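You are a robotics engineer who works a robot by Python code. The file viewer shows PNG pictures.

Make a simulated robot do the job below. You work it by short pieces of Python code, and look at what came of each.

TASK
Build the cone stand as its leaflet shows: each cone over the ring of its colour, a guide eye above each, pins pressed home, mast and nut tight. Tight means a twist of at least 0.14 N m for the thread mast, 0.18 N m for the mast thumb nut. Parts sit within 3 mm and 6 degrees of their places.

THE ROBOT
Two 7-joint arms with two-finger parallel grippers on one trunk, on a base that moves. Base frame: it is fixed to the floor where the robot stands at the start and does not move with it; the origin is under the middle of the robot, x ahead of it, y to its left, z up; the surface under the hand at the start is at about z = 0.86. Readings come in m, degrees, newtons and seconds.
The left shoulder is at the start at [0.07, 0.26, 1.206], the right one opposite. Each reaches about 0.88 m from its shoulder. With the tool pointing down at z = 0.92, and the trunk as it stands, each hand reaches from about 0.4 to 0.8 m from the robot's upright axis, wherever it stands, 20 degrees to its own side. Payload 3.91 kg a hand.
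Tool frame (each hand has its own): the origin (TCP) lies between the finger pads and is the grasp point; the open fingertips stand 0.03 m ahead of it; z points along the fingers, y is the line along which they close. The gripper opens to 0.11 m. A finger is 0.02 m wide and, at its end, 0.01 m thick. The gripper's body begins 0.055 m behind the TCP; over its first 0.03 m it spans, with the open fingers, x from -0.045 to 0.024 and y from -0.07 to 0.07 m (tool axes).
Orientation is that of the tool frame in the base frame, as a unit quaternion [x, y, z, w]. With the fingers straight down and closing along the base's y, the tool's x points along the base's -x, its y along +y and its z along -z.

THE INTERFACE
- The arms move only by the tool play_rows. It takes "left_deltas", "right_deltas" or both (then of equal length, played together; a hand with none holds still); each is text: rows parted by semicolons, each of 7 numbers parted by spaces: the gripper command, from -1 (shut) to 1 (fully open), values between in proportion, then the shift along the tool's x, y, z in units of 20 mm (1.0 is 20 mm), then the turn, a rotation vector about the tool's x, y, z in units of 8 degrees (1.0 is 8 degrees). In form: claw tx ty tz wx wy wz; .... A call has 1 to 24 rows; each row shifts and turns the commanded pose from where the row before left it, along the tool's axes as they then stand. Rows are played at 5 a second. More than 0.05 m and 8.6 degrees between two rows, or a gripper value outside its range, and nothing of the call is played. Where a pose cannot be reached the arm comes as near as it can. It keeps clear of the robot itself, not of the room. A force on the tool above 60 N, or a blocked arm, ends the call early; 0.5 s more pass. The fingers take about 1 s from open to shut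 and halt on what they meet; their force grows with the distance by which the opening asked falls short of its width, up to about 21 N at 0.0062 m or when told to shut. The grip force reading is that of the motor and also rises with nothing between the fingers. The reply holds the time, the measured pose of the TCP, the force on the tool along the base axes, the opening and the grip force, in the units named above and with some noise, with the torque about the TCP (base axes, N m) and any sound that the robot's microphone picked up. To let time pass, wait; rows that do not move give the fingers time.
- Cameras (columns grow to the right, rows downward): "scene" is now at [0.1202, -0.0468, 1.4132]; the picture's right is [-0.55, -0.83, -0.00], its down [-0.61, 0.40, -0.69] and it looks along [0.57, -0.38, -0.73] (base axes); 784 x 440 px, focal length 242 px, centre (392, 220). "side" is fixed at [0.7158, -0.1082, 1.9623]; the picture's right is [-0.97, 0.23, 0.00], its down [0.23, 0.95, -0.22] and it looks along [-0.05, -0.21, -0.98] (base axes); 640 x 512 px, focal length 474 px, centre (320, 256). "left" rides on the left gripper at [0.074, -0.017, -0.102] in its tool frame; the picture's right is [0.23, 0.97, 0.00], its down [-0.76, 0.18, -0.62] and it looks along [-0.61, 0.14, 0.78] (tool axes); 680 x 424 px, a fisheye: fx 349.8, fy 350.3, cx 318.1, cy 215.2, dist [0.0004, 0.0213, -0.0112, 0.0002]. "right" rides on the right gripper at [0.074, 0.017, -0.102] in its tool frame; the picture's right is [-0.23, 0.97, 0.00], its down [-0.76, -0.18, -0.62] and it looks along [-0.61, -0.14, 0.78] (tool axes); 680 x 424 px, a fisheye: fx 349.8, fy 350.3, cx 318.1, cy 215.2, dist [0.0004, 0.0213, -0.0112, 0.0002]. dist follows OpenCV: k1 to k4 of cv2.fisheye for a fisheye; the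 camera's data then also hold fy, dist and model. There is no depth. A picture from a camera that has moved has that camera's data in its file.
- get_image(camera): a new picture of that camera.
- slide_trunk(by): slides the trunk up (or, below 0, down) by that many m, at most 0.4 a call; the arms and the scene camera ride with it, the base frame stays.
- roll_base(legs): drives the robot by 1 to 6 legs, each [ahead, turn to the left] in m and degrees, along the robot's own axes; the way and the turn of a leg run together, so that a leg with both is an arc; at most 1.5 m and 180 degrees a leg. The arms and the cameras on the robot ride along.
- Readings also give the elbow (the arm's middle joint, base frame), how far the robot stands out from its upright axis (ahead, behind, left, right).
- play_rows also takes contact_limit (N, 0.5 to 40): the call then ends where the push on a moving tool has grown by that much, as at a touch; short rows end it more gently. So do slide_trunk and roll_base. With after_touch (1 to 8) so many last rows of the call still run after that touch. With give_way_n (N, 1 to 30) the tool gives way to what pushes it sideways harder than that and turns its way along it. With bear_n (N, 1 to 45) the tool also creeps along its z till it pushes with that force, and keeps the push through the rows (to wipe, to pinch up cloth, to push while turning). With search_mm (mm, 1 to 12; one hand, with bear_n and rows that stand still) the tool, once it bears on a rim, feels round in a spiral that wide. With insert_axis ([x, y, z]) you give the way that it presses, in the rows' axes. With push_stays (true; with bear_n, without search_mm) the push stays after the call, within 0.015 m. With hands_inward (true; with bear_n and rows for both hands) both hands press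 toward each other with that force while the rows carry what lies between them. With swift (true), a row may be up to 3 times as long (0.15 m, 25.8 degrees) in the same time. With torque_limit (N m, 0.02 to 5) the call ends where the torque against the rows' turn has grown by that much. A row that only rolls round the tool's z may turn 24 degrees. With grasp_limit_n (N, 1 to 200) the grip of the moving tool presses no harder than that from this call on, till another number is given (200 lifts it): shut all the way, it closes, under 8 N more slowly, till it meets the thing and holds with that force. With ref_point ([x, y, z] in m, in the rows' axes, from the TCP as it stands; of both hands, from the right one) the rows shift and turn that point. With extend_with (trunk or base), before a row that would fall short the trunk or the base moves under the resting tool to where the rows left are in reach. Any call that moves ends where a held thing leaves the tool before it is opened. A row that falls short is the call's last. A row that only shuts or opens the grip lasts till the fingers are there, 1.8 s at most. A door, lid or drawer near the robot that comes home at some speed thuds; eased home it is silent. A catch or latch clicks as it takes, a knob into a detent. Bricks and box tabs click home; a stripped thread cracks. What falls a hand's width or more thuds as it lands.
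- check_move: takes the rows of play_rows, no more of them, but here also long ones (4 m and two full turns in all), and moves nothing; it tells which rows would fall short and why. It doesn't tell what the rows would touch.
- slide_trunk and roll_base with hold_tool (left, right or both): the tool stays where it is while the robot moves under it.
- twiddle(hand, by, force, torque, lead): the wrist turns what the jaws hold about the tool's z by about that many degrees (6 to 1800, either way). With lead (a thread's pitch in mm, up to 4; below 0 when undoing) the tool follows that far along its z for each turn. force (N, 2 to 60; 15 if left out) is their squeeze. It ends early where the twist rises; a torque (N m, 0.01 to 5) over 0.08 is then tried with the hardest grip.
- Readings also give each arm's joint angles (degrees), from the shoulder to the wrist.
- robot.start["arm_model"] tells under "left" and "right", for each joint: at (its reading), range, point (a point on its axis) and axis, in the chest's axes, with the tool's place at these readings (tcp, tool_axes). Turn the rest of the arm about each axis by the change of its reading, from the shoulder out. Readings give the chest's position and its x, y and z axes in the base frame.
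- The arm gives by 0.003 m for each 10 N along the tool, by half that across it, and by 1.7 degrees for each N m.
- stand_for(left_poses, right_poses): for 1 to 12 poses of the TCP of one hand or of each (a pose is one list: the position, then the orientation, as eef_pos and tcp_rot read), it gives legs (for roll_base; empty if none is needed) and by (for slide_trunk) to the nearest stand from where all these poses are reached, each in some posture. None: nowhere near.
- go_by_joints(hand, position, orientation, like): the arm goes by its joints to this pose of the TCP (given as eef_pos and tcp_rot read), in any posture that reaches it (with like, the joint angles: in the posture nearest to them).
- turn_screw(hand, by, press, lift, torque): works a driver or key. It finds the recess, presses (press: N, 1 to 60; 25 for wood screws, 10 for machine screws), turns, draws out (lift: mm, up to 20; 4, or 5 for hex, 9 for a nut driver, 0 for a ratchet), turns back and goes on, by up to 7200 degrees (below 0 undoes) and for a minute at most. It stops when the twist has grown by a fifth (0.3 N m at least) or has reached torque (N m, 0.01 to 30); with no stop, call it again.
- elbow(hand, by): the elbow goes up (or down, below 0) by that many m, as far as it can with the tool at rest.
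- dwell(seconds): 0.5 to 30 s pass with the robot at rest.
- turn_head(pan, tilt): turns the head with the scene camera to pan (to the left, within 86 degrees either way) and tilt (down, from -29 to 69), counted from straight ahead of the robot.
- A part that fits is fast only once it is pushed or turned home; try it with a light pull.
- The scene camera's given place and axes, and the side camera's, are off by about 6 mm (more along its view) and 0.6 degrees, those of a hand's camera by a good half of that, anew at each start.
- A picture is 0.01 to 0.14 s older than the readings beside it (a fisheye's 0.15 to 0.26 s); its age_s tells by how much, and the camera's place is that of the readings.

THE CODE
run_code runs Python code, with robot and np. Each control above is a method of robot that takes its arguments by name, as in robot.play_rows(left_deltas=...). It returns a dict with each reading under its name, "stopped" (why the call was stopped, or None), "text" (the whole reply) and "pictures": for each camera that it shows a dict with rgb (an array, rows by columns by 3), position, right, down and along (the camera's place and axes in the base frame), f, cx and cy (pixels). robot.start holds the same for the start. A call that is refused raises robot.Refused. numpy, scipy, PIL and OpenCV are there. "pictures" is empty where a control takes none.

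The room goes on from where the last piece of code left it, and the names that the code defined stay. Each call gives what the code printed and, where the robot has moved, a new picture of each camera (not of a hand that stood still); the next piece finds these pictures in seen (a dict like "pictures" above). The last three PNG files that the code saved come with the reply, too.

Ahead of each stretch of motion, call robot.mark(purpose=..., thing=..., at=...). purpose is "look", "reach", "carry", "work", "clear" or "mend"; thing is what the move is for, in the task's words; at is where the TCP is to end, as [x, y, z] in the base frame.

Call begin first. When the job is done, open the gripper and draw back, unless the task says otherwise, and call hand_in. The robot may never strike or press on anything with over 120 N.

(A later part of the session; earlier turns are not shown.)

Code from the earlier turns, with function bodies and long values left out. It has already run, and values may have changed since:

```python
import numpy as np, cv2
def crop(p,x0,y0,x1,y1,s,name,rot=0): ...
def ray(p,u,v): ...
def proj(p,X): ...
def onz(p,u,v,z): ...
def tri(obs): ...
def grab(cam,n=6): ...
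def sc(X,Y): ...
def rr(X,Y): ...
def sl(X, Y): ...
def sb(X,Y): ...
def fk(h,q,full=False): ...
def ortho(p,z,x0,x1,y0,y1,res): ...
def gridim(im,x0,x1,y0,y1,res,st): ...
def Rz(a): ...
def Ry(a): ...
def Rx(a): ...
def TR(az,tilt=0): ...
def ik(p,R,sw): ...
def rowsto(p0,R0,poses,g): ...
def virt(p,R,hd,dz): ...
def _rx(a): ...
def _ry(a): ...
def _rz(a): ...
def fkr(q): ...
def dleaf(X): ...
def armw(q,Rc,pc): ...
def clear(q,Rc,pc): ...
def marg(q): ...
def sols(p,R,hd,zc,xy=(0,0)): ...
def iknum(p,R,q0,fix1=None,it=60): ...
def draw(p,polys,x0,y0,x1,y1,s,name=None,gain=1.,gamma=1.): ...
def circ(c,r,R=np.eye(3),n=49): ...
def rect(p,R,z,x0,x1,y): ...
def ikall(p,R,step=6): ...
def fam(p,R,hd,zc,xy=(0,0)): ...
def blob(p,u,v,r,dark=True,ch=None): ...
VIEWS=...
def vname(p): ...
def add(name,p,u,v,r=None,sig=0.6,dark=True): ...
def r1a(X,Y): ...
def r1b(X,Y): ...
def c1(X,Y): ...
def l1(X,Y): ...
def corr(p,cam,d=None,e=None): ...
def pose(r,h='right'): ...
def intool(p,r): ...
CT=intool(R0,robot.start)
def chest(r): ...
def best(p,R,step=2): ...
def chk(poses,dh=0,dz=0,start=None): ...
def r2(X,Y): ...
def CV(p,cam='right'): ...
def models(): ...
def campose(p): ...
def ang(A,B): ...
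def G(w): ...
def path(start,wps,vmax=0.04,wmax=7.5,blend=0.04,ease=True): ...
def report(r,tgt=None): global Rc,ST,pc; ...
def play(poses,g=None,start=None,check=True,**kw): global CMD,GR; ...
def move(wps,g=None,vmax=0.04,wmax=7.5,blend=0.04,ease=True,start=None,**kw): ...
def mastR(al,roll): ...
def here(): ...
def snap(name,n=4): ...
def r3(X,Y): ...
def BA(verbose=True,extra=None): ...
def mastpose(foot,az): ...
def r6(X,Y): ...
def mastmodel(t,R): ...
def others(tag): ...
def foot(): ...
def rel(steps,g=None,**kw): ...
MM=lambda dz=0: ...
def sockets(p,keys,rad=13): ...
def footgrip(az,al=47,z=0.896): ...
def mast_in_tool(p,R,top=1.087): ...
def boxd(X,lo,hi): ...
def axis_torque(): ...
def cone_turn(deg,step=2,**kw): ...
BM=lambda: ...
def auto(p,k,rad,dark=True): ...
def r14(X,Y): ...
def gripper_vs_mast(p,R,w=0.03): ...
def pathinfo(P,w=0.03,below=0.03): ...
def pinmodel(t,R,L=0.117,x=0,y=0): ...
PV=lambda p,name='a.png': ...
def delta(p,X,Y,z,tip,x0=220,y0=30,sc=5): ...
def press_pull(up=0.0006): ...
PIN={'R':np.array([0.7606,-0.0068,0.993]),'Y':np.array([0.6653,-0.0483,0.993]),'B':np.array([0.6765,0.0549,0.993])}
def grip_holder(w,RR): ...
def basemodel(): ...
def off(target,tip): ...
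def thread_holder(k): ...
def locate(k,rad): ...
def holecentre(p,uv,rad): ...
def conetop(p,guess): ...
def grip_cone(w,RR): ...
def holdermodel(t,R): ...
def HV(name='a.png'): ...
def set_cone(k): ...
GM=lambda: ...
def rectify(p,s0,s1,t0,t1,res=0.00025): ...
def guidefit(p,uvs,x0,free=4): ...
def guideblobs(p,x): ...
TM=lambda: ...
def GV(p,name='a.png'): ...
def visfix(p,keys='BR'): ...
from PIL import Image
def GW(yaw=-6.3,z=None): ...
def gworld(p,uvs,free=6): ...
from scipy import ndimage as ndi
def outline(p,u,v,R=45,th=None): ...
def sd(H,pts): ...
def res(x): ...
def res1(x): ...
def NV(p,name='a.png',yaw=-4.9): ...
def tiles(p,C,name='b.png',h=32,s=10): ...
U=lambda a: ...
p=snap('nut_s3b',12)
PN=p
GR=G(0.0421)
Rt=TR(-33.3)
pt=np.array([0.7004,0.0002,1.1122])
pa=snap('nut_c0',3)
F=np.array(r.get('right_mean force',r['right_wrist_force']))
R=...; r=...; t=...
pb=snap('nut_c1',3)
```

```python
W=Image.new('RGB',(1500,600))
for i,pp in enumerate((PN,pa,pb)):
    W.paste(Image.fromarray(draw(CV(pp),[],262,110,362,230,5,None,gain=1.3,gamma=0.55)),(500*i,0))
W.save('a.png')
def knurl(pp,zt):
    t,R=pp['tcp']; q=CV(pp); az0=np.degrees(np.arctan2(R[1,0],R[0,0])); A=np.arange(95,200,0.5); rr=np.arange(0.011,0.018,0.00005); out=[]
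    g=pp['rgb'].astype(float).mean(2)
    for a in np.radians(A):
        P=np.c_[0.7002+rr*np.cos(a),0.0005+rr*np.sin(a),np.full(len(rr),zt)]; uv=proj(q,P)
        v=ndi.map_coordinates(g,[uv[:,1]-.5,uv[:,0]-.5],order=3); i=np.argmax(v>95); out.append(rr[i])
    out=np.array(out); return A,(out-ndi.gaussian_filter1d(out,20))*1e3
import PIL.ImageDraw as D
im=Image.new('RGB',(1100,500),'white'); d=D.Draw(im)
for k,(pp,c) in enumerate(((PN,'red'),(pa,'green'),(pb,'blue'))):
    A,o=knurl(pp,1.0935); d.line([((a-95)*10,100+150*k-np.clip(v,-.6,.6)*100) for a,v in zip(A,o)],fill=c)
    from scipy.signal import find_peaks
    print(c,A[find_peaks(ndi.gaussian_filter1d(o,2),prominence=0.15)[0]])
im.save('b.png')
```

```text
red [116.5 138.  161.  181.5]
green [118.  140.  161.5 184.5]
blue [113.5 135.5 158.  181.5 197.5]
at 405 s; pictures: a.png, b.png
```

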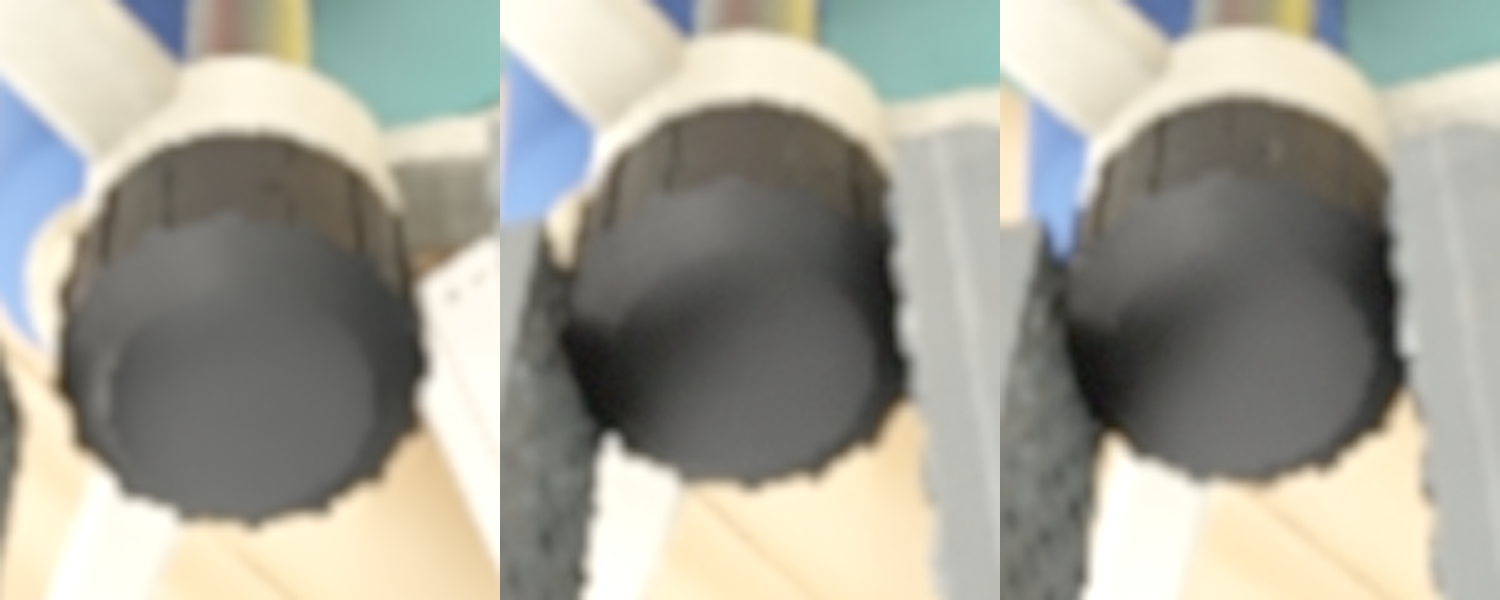

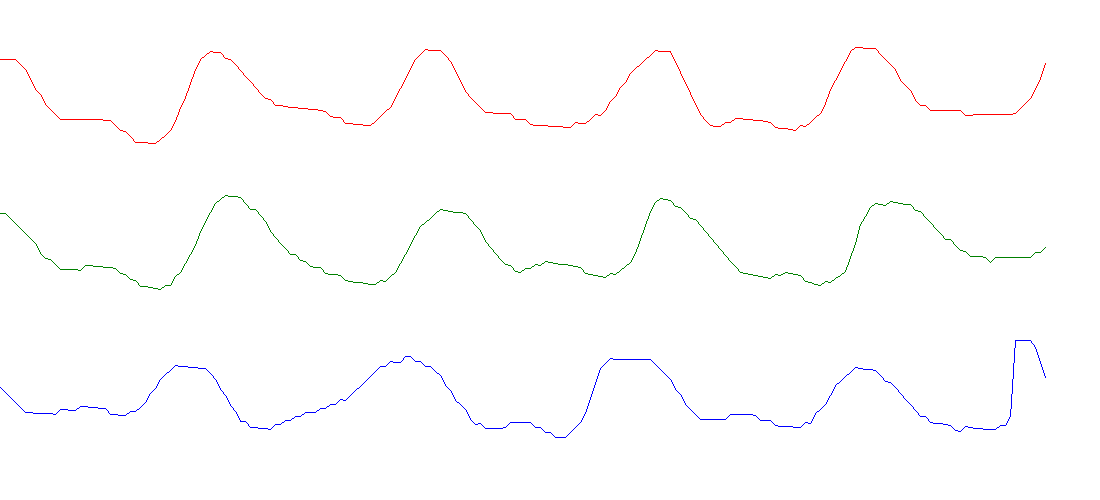

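```python
r=robot.play_rows(right_deltas=';'.join(['-1 0 0 0 0 0 0.1']*4)); report(r); T=[axis_torque()]
for i in range(2):
    r=robot.dwell(seconds=0.5); report(r); T.append(axis_torque())
print(np.round(T,3))
t,R=here(); print('az',np.degrees(np.arctan2(R[1,0],R[0,0])))
pc_=snap('nut_c2',3); NV(pc_,yaw=-5.5)
```

```text
t 406.6 stop: None {"right joints allow a turn about the tool's z of": [150.0, -200.0]}
  tcp [ 0.7004 -0.0002  1.1121]  F [-0.8, 0.1, -0.4] T [0.06, 0.02, 0.14] open 0.0267 grip 20.6
  q [97, 46, -113, 82, -72, 7, 25] leaf 0.231 chest z 1.4254
t 407.1 stop: None {'left_mean force': [-0.06, 0.01, -0.15], 'right_mean force': [-1.36, -0.19, -0.23]}
  tcp [ 0.7004 -0.0002  1.1121]  F [-1.0, 0.3, -0.9] T [0.11, 0.03, 0.16] open 0.0267 grip 21.3
  q [97, 46, -113, 82, -72, 7, 25] leaf 0.232 chest z 1.4254
t 407.6 stop: None {'left_mean force': [0.13, 0.29, 0.56], 'right_mean force': [-1.08, -0.19, -0.53]}
  tcp [ 0.7003 -0.0001  1.1126]  F [-0.3, -0.1, -0.4] T [0.09, -0.02, 0.13] open 0.0267 grip 21.4
  q [97, 46, -113, 82, -72, 7, 25] leaf 0.232 chest z 1.4254
[0.14 0.16 0.13]
az -41.19505343163457
at 408 s; pictures: scene, right, side, a.png
```

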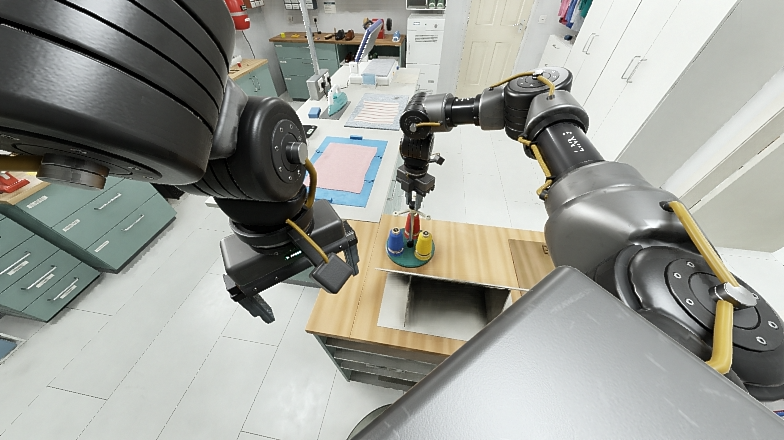

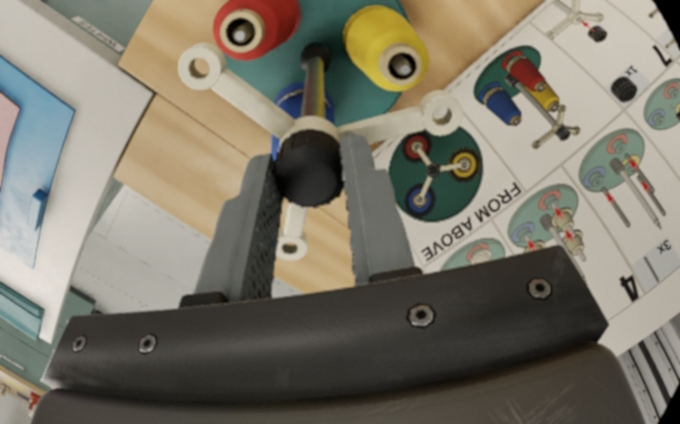

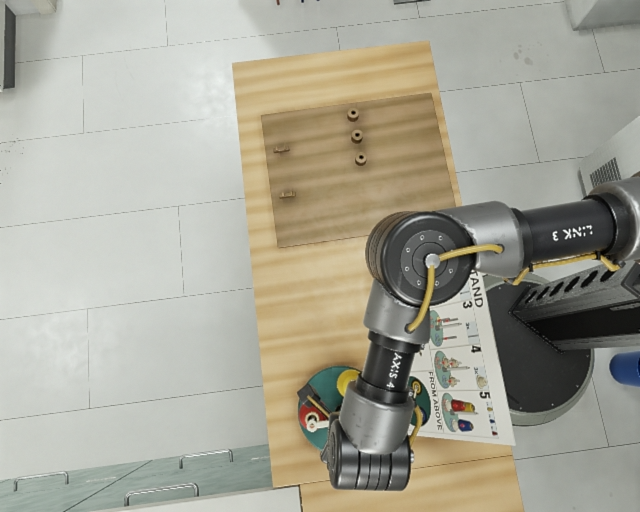

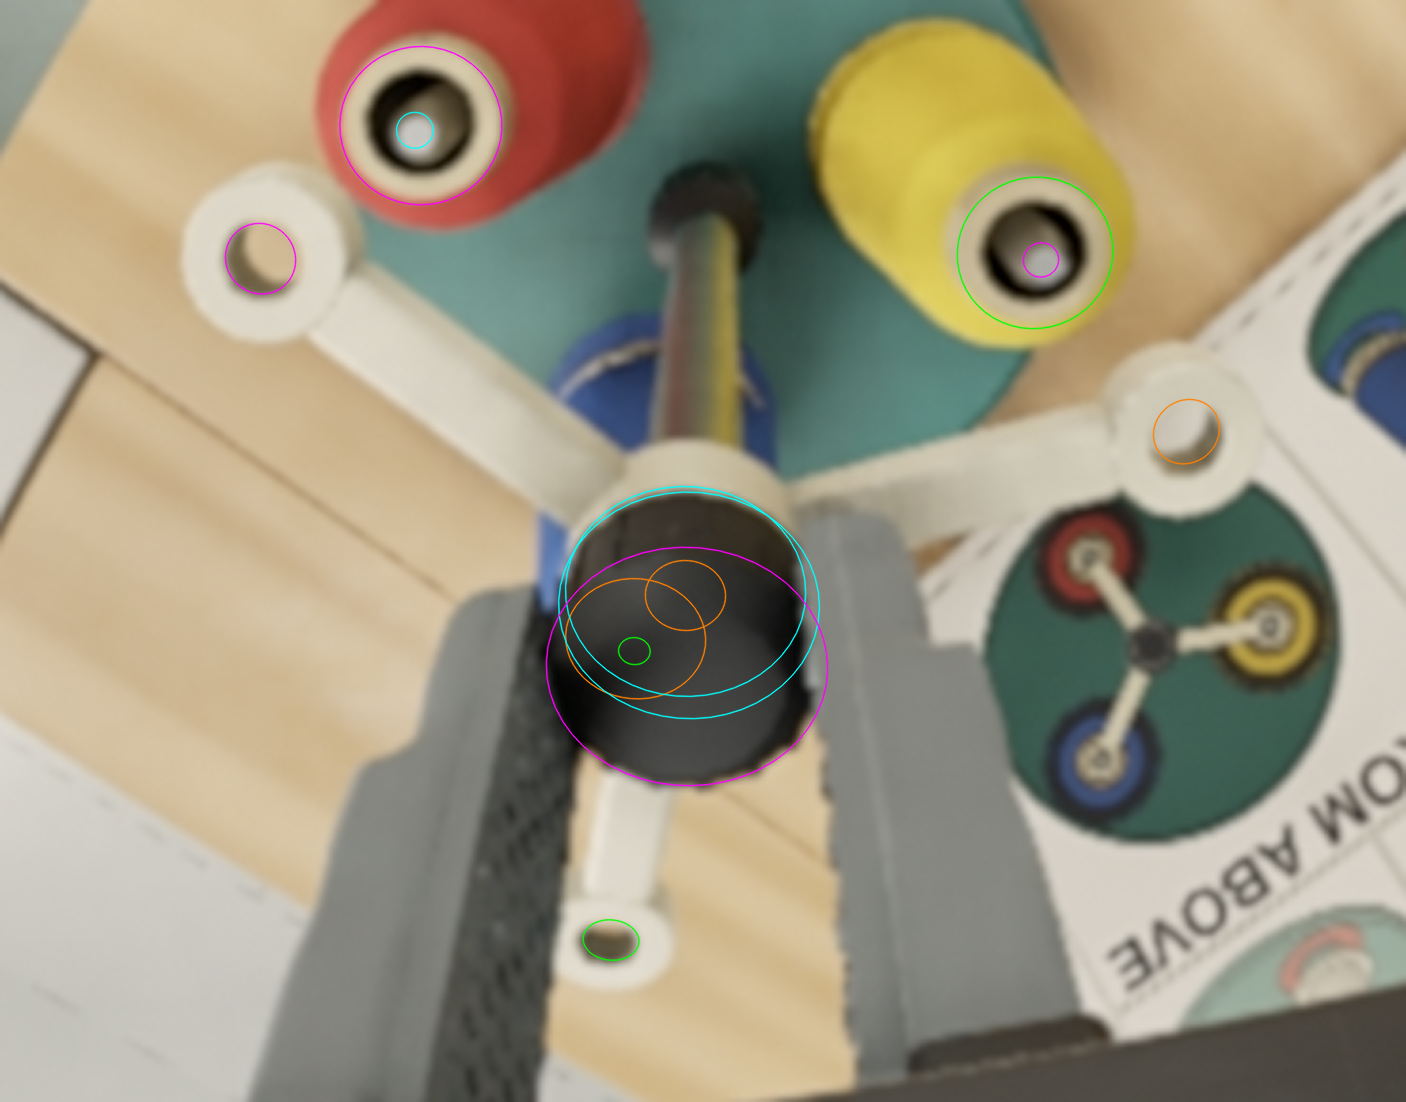

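```python
pc_=snap('nut_c2',10)
W=Image.new('RGB',(1500,600))
for i,pp in enumerate((pa,pb,pc_)):
    W.paste(Image.fromarray(draw(CV(pp),[],262,110,362,230,5,None,gain=1.6,gamma=0.6)),(500*i,0))
W.save('a.png')
qT=corr(CT,'right')
def ribs(pp,c=(-0.0003,0.0),z=0.0195):
    A=np.arange(140,225,0.5); rr=np.arange(0.011,0.018,0.00002); out=[]
    g=pp['rgb'].astype(float).mean(2)
    for a in np.radians(A):
        P=np.c_[c[0]+rr*np.cos(a),c[1]+rr*np.sin(a),np.full(len(rr),z)]; uv=proj(qT,P)
        v=ndi.map_coordinates(g,[uv[:,1]-.5,uv[:,0]-.5],order=3); out.append(rr[np.argmax(v>95)])
    out=np.array(out); o=out-np.polyval(np.polyfit(A,out,2),A); w=np.hanning(len(A))
    far=np.degrees(np.angle((o*w*np.exp(1j*np.radians(A)*16)).sum()))/16
    B=np.arange(-60,40,0.5); s=[]
    for a in np.radians(B):
        zz=np.linspace(z+0.003,z+0.010,10); uv=proj(qT,np.c_[np.full(10,c[0]+0.0142*np.cos(a)),np.full(10,c[1]+0.0142*np.sin(a)),zz])
        s.append(ndi.map_coordinates(g,[uv[:,1]-.5,uv[:,0]-.5],order=3).mean())
    s=np.array(s); s=s-ndi.gaussian_filter1d(s,16)
    near=np.degrees(np.angle((-s*np.hanning(len(B))*np.exp(1j*np.radians(B)*16)).sum()))/16
    t,R=pp['tcp']; return np.round([far,near,(far+near)/2,np.degrees(np.arctan2(R[1,0],R[0,0]))],2)
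for pp in (pa,pb,pc_): print(ribs(pp))
```

```text
[ 10.92  -9.32   0.8  -33.17]
[  7.54   7.28   7.41 -38.16]
[  6.07   6.56   6.32 -41.2 ]
at 408 s; pictures: a.png
```

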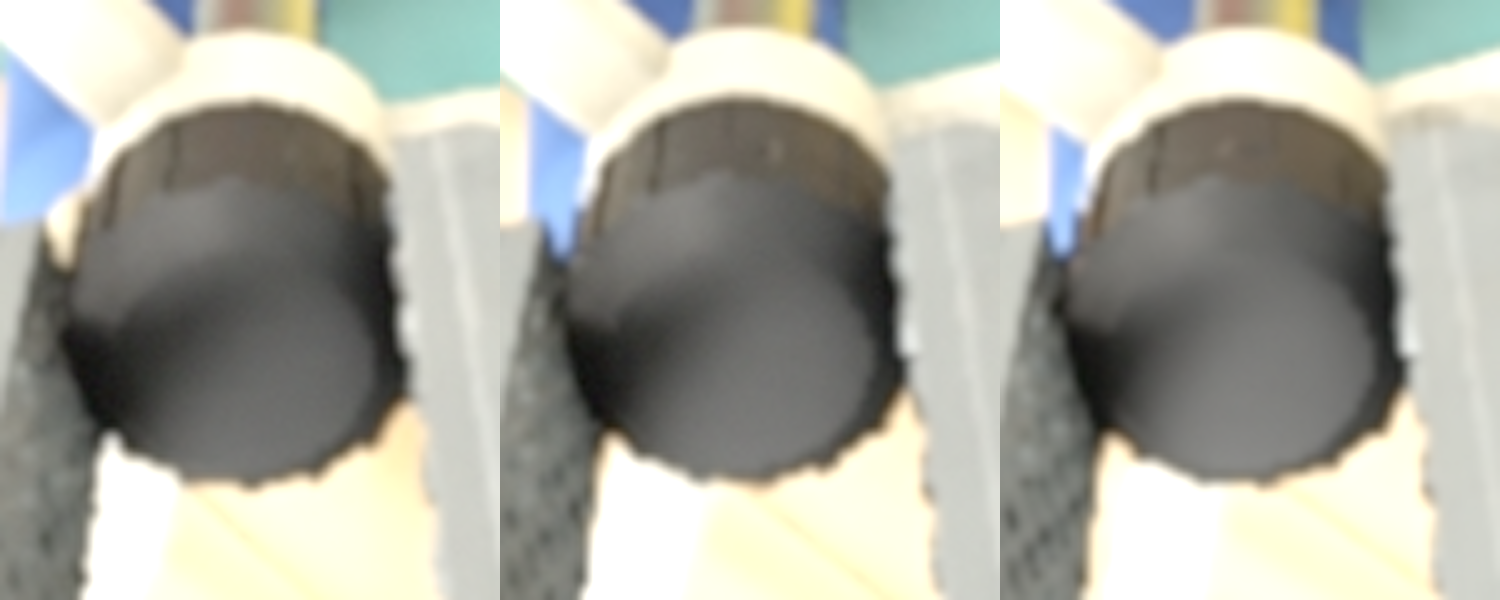

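```python
def step(n,a=0.1):
    r=robot.play_rows(right_deltas=';'.join(['-1 0 0 0 0 0 %g'%a]*n)); report(r); T=[axis_torque()]
    r=robot.dwell(seconds=0.5); report(r); T.append(axis_torque())
    pp=snap('nut_c',8); print('T',np.round(T,3),'ribs',ribs(pp)); return pp,np.mean(T)
pd_,T=step(5)
NV(pd_,yaw=-5.5)
```

```text
t 409.1 stop: None {"right joints allow a turn about the tool's z of": [140.0, -210.0]}
  tcp [ 0.6995 -0.0001  1.1126]  F [1.0, -1.3, -0.7] T [-0.03, -0.04, 0.17] open 0.0267 grip 21.3
  q [97, 46, -114, 83, -72, 7, 29] leaf 0.232 chest z 1.427
t 409.6 stop: None {'left_mean force': [-0.47, -0.27, -0.19], 'right_mean force': [-0.27, 0.11, -0.26]}
  tcp [ 0.6997 -0.0001  1.1126]  F [-1.0, -0.1, -0.4] T [0.01, 0.01, 0.24] open 0.0267 grip 21.0
  q [97, 46, -114, 82, -72, 7, 29] leaf 0.232 chest z 1.4269
T [0.172 0.24 ] ribs [  3.33   3.67   3.5  -44.94]
at 410 s; pictures: scene, right, side, a.png
```

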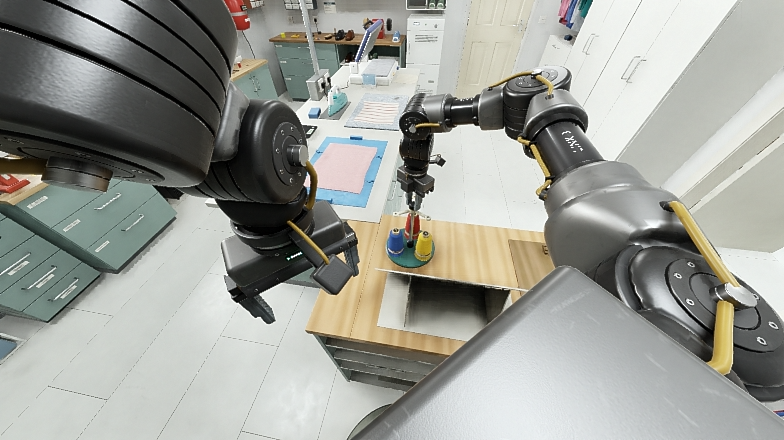

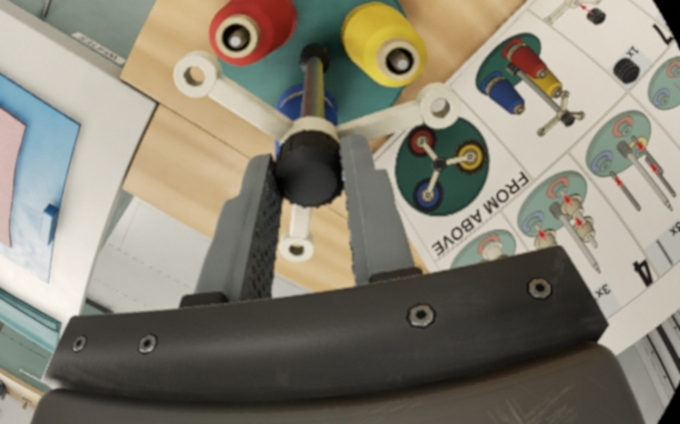

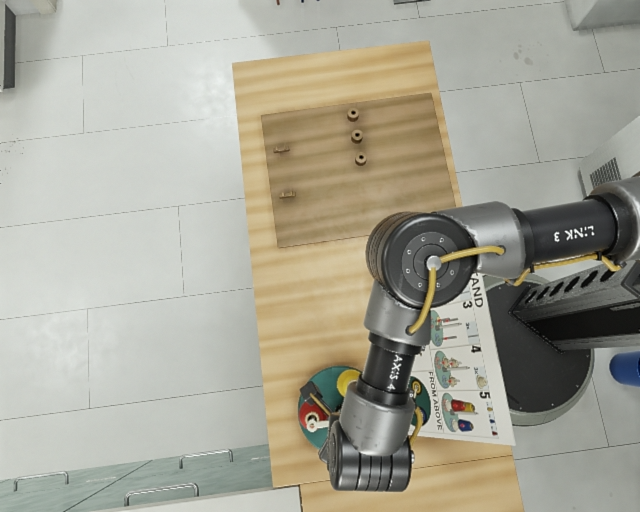

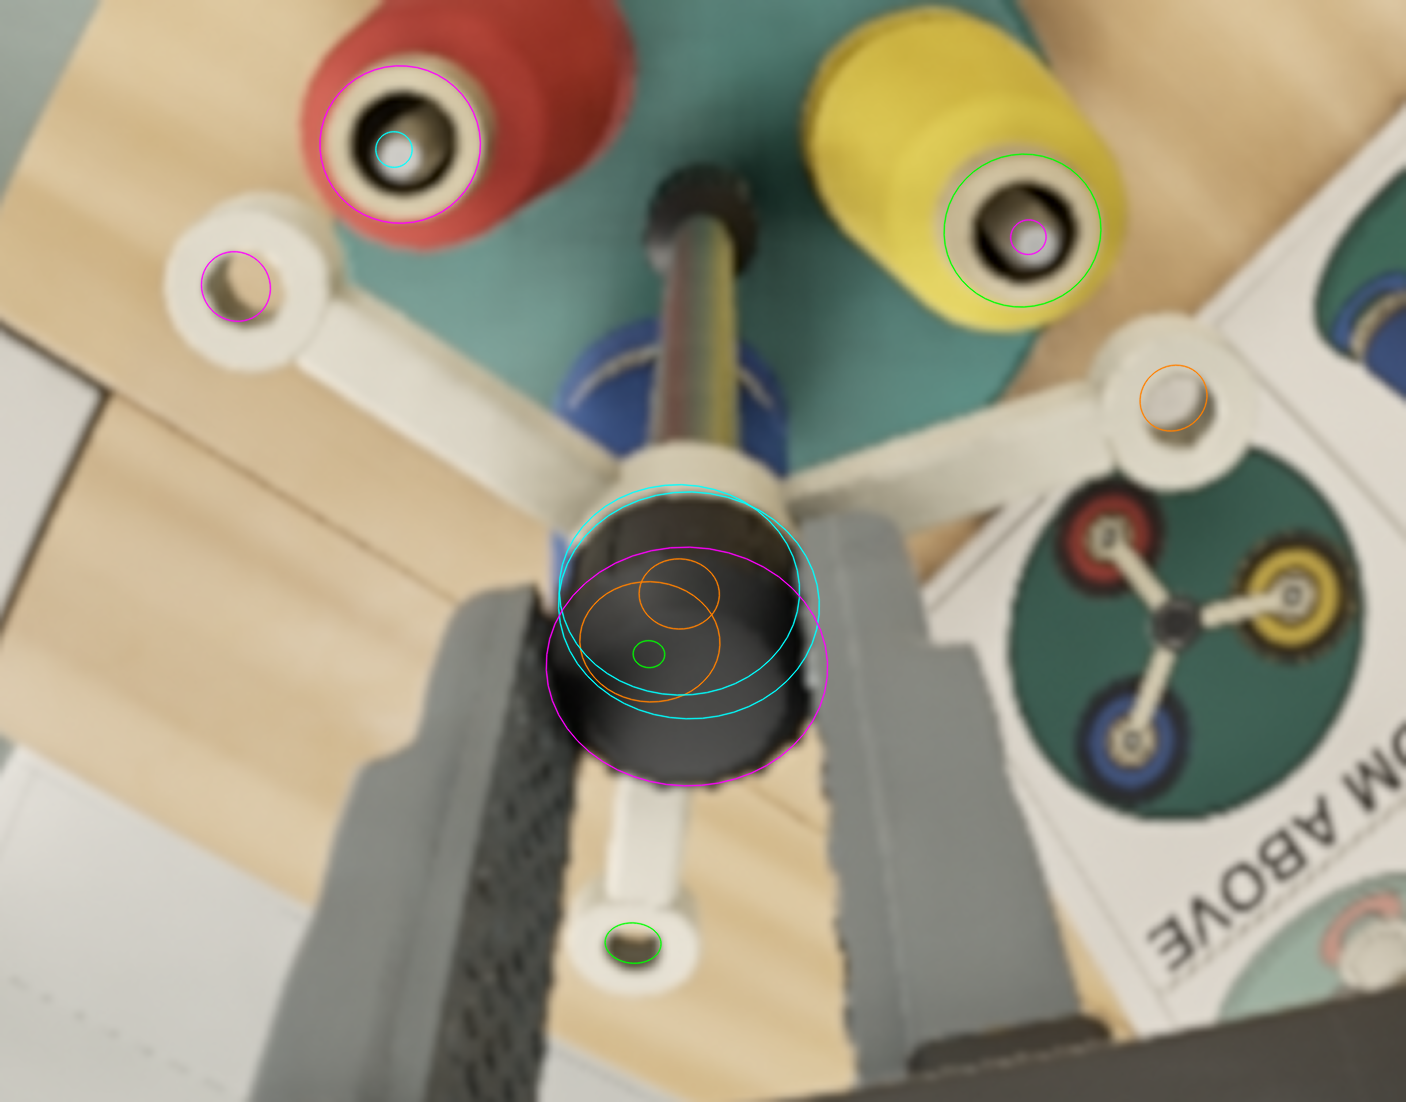

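```python
pe_,T=step(6,0.125)
r=robot.dwell(seconds=0.5); report(r); print(axis_torque())
NV(pe_,yaw=-5.5)
```

```text
t 411.0 stop: None {"right joints allow a turn about the tool's z of": [140.0, -210.0]}
  tcp [0.6998 0.     1.1123]  F [0.2, -1.8, 0.2] T [-0.03, -0.03, 0.31] open 0.0267 grip 21.0
  q [97, 46, -113, 82, -72, 7, 34] leaf 0.231 chest z 1.4268
t 411.5 stop: None {'left_mean force': [0.15, -0.17, 0.16], 'right_mean force': [1.17, -2.34, -0.09]}
  tcp [0.6998 0.     1.1123]  F [1.1, -2.1, 1.2] T [-0.05, -0.06, 0.21] open 0.0267 grip 21.2
  q [97, 46, -113, 82, -73, 7, 34] leaf 0.231 chest z 1.4268
T [0.312 0.212] ribs [  1.34   2.53   1.93 -50.77]
t 412.0 stop: None {'left_mean force': [-0.05, -0.18, 0.3], 'right_mean force': [1.41, -2.35, 0.13]}
  tcp [0.6998 0.0007 1.1123]  F [1.0, -2.6, -0.5] T [-0.01, -0.01, 0.18] open 0.0267 grip 20.8
  q [97, 46, -113, 82, -73, 7, 35] leaf 0.231 chest z 1.4268
0.18176353599356815
at 412 s; pictures: scene, right, side, a.png
```

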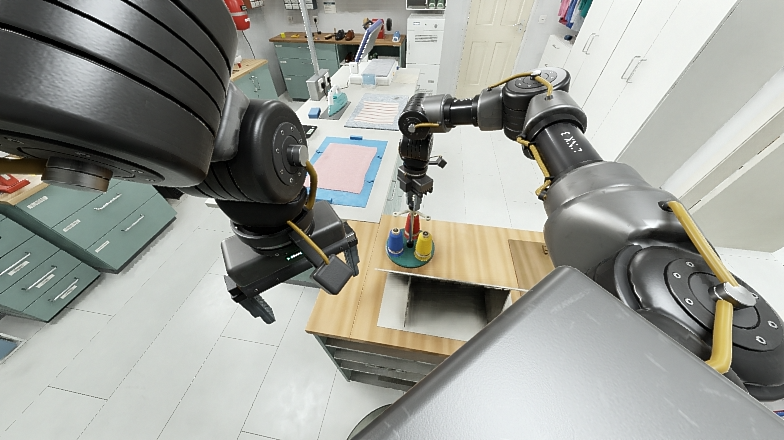

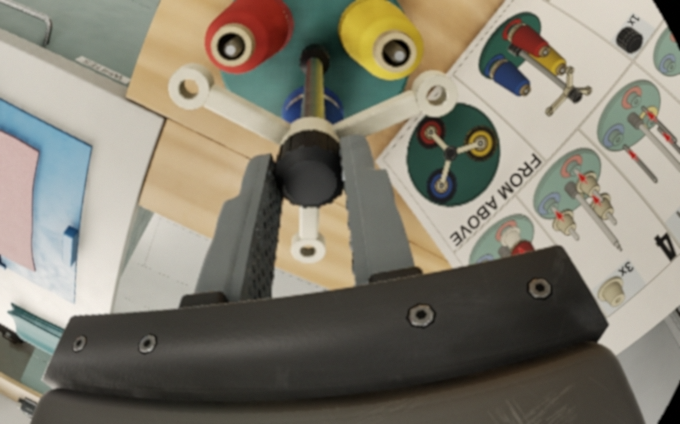

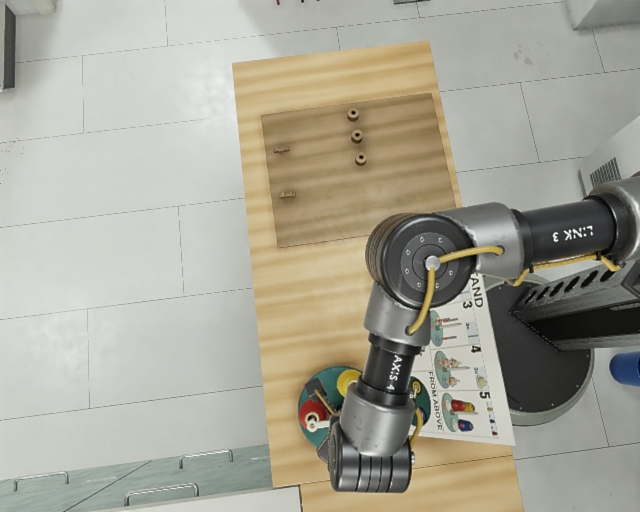

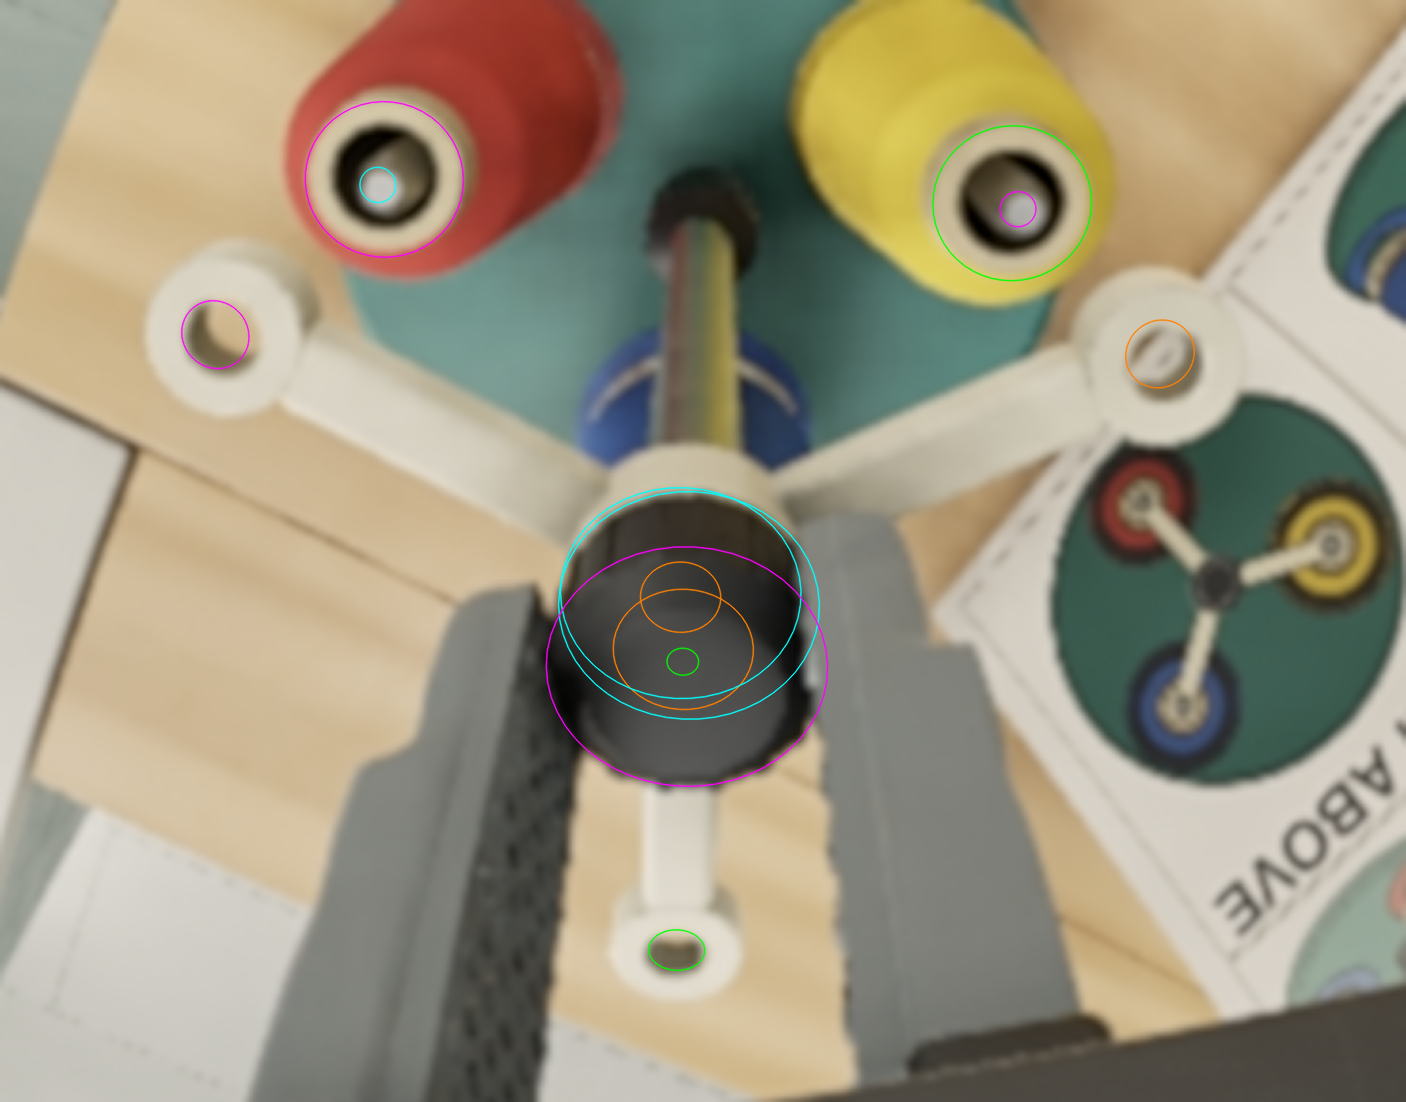

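```python
t,R=here(); end=np.array([0.70,-0.20,1.23])
robot.mark(purpose='clear',thing='cone stand',at=end.tolist())
P=[(t,R)]*3+[(t+[0,0,0.004],R),(t+[0,0,0.014],R)]
P+=path((t+[0,0,0.014],R),[(t+[0,-0.002,0.075],R),(end,R)],0.03,7.5,0.025,True)
pathinfo(P[8:],0.05,0.03); print(np.array([a for a,b in P]).round(3))
r=play(P,G(0.06))
p=snap('final',8); s=grab('side',10); c=grab('scene',10)
draw(CV(p),TM()[3:]+GW(-5.5,1.078),120,60,480,330,3.6,'a.png')
draw(CV(s,'side'),[circ(PIN[k],.003) for k in 'RYB']+[circ([*PIN[k][:2],1.072],.004) for k in 'RYB'],290,360,390,460,10,'b.png')
draw(CV(c,'scene'),[],372,185,452,275,11,'c.png')
```

```text
rows 8 leaflet 0.244 mast 0.075
[[ 0.7    0.001  1.112]
 [ 0.7    0.001  1.112]
 [ 0.7    0.001  1.112]
 [ 0.7    0.001  1.116]
 [ 0.7    0.001  1.126]
 [ 0.7    0.     1.14 ]
 [ 0.7   -0.001  1.167]
 [ 0.7   -0.011  1.186]
 [ 0.7   -0.034  1.194]
 [ 0.7   -0.061  1.2  ]
 [ 0.7   -0.087  1.206]
 [ 0.7   -0.114  1.211]
 [ 0.7   -0.14   1.217]
 [ 0.7   -0.167  1.223]
 [ 0.7   -0.188  1.227]
 [ 0.7   -0.2    1.23 ]]
t 416.0 stop: None {"right joints allow a turn about the tool's z of": [150.0, -190.0]}
  tcp [ 0.7011 -0.2023  1.2304] err mm [ 1.1 -2.3  0.4] deg [ 0.15  0.06 -0.51] F [-0.4, 0.0, -0.1] T [0.01, 0.01, 0.01] open 0.0594 grip 0.1
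  q [132, 68, -135, 92, -84, 14, 17] leaf 0.308 chest z 1.4242
at 416 s; pictures: scene, right, side, a.png, b.png, c.png
```

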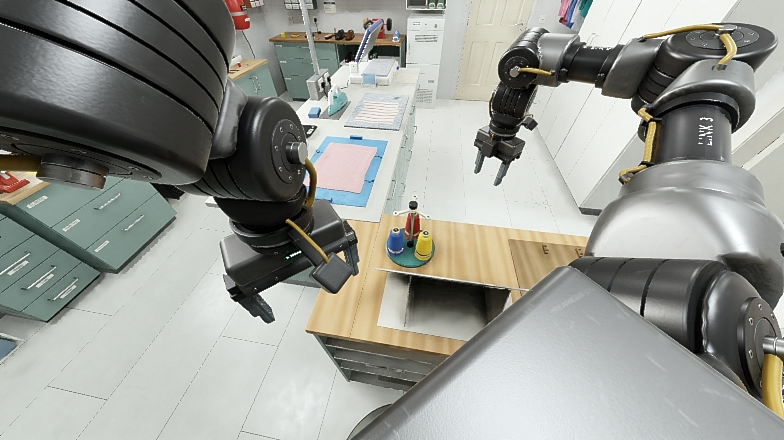

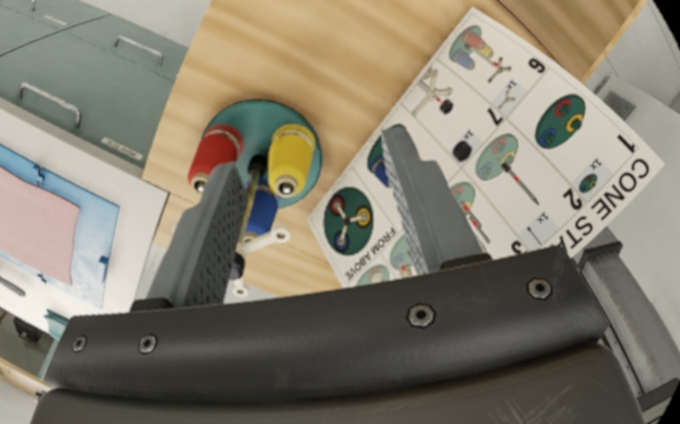

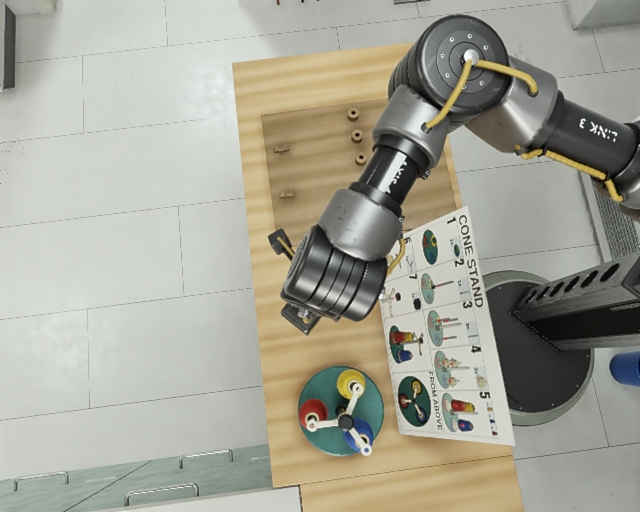

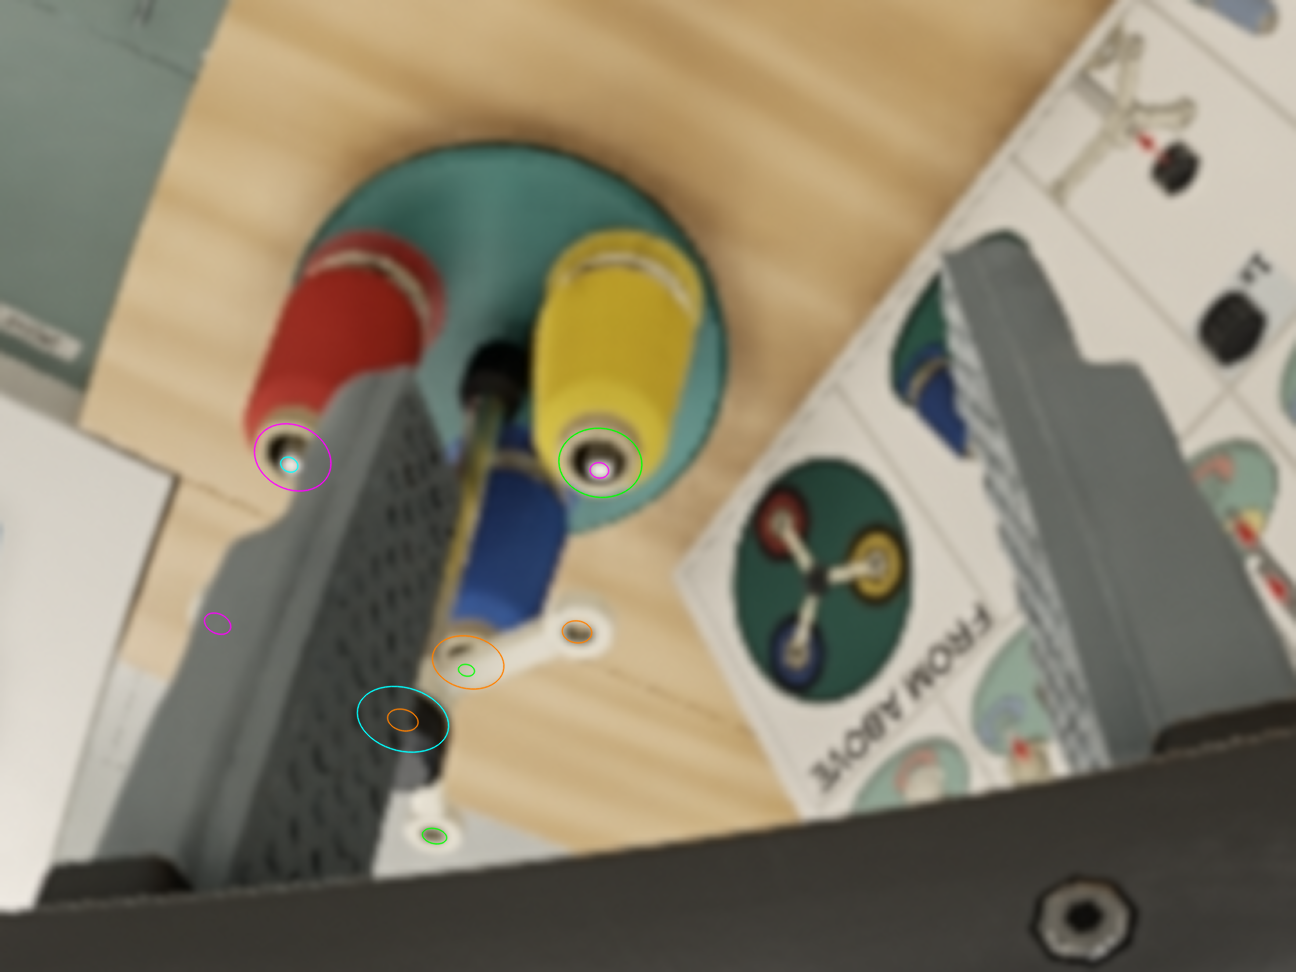

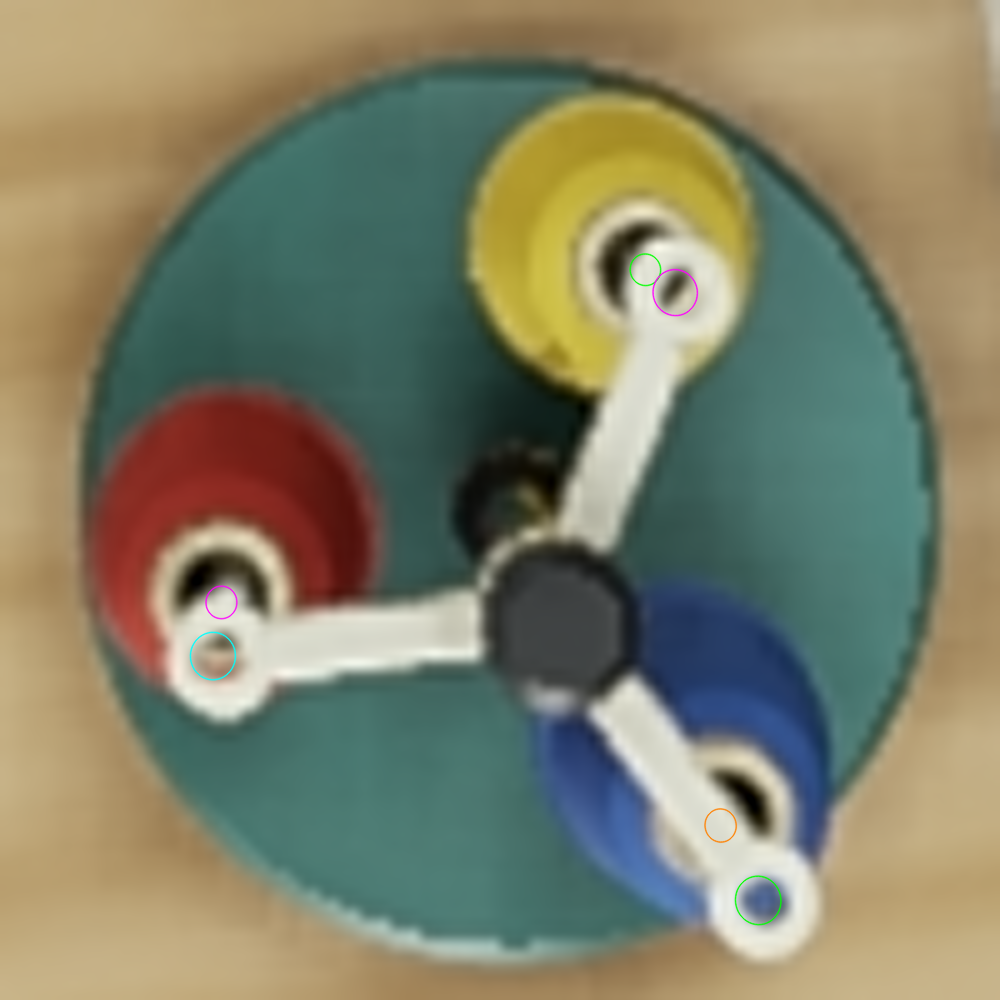

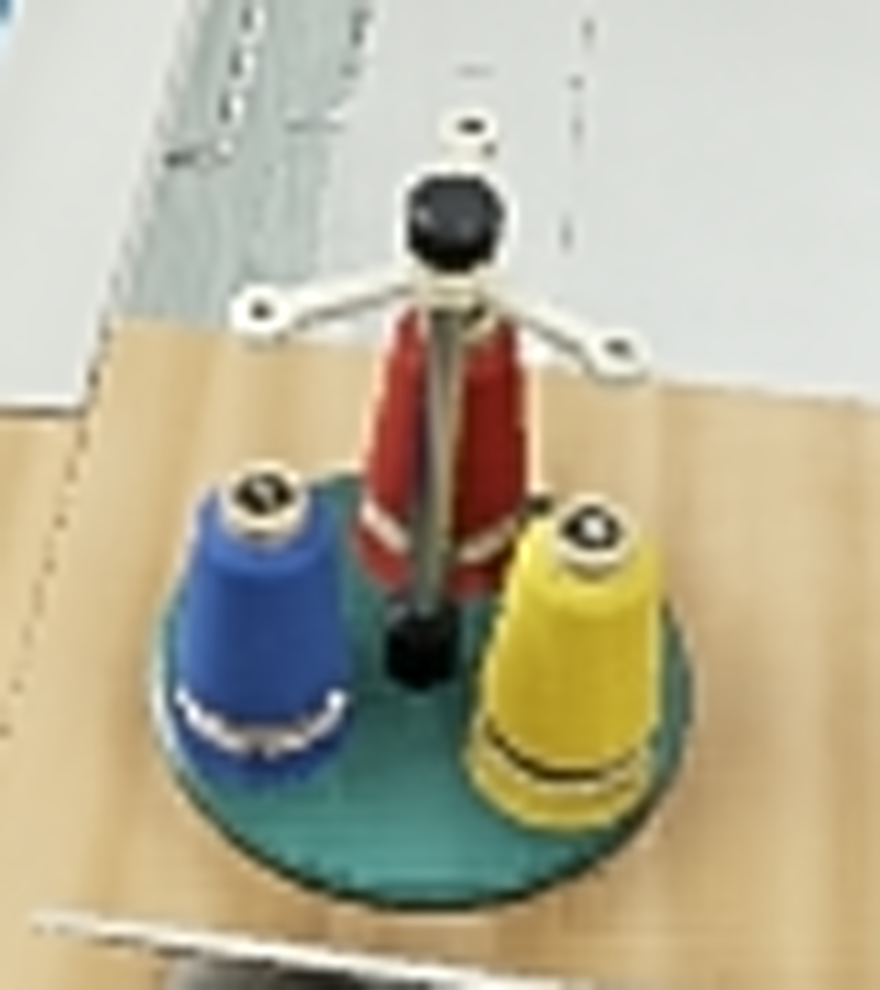

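Request:
hand_in()

```text
Handed in.
```

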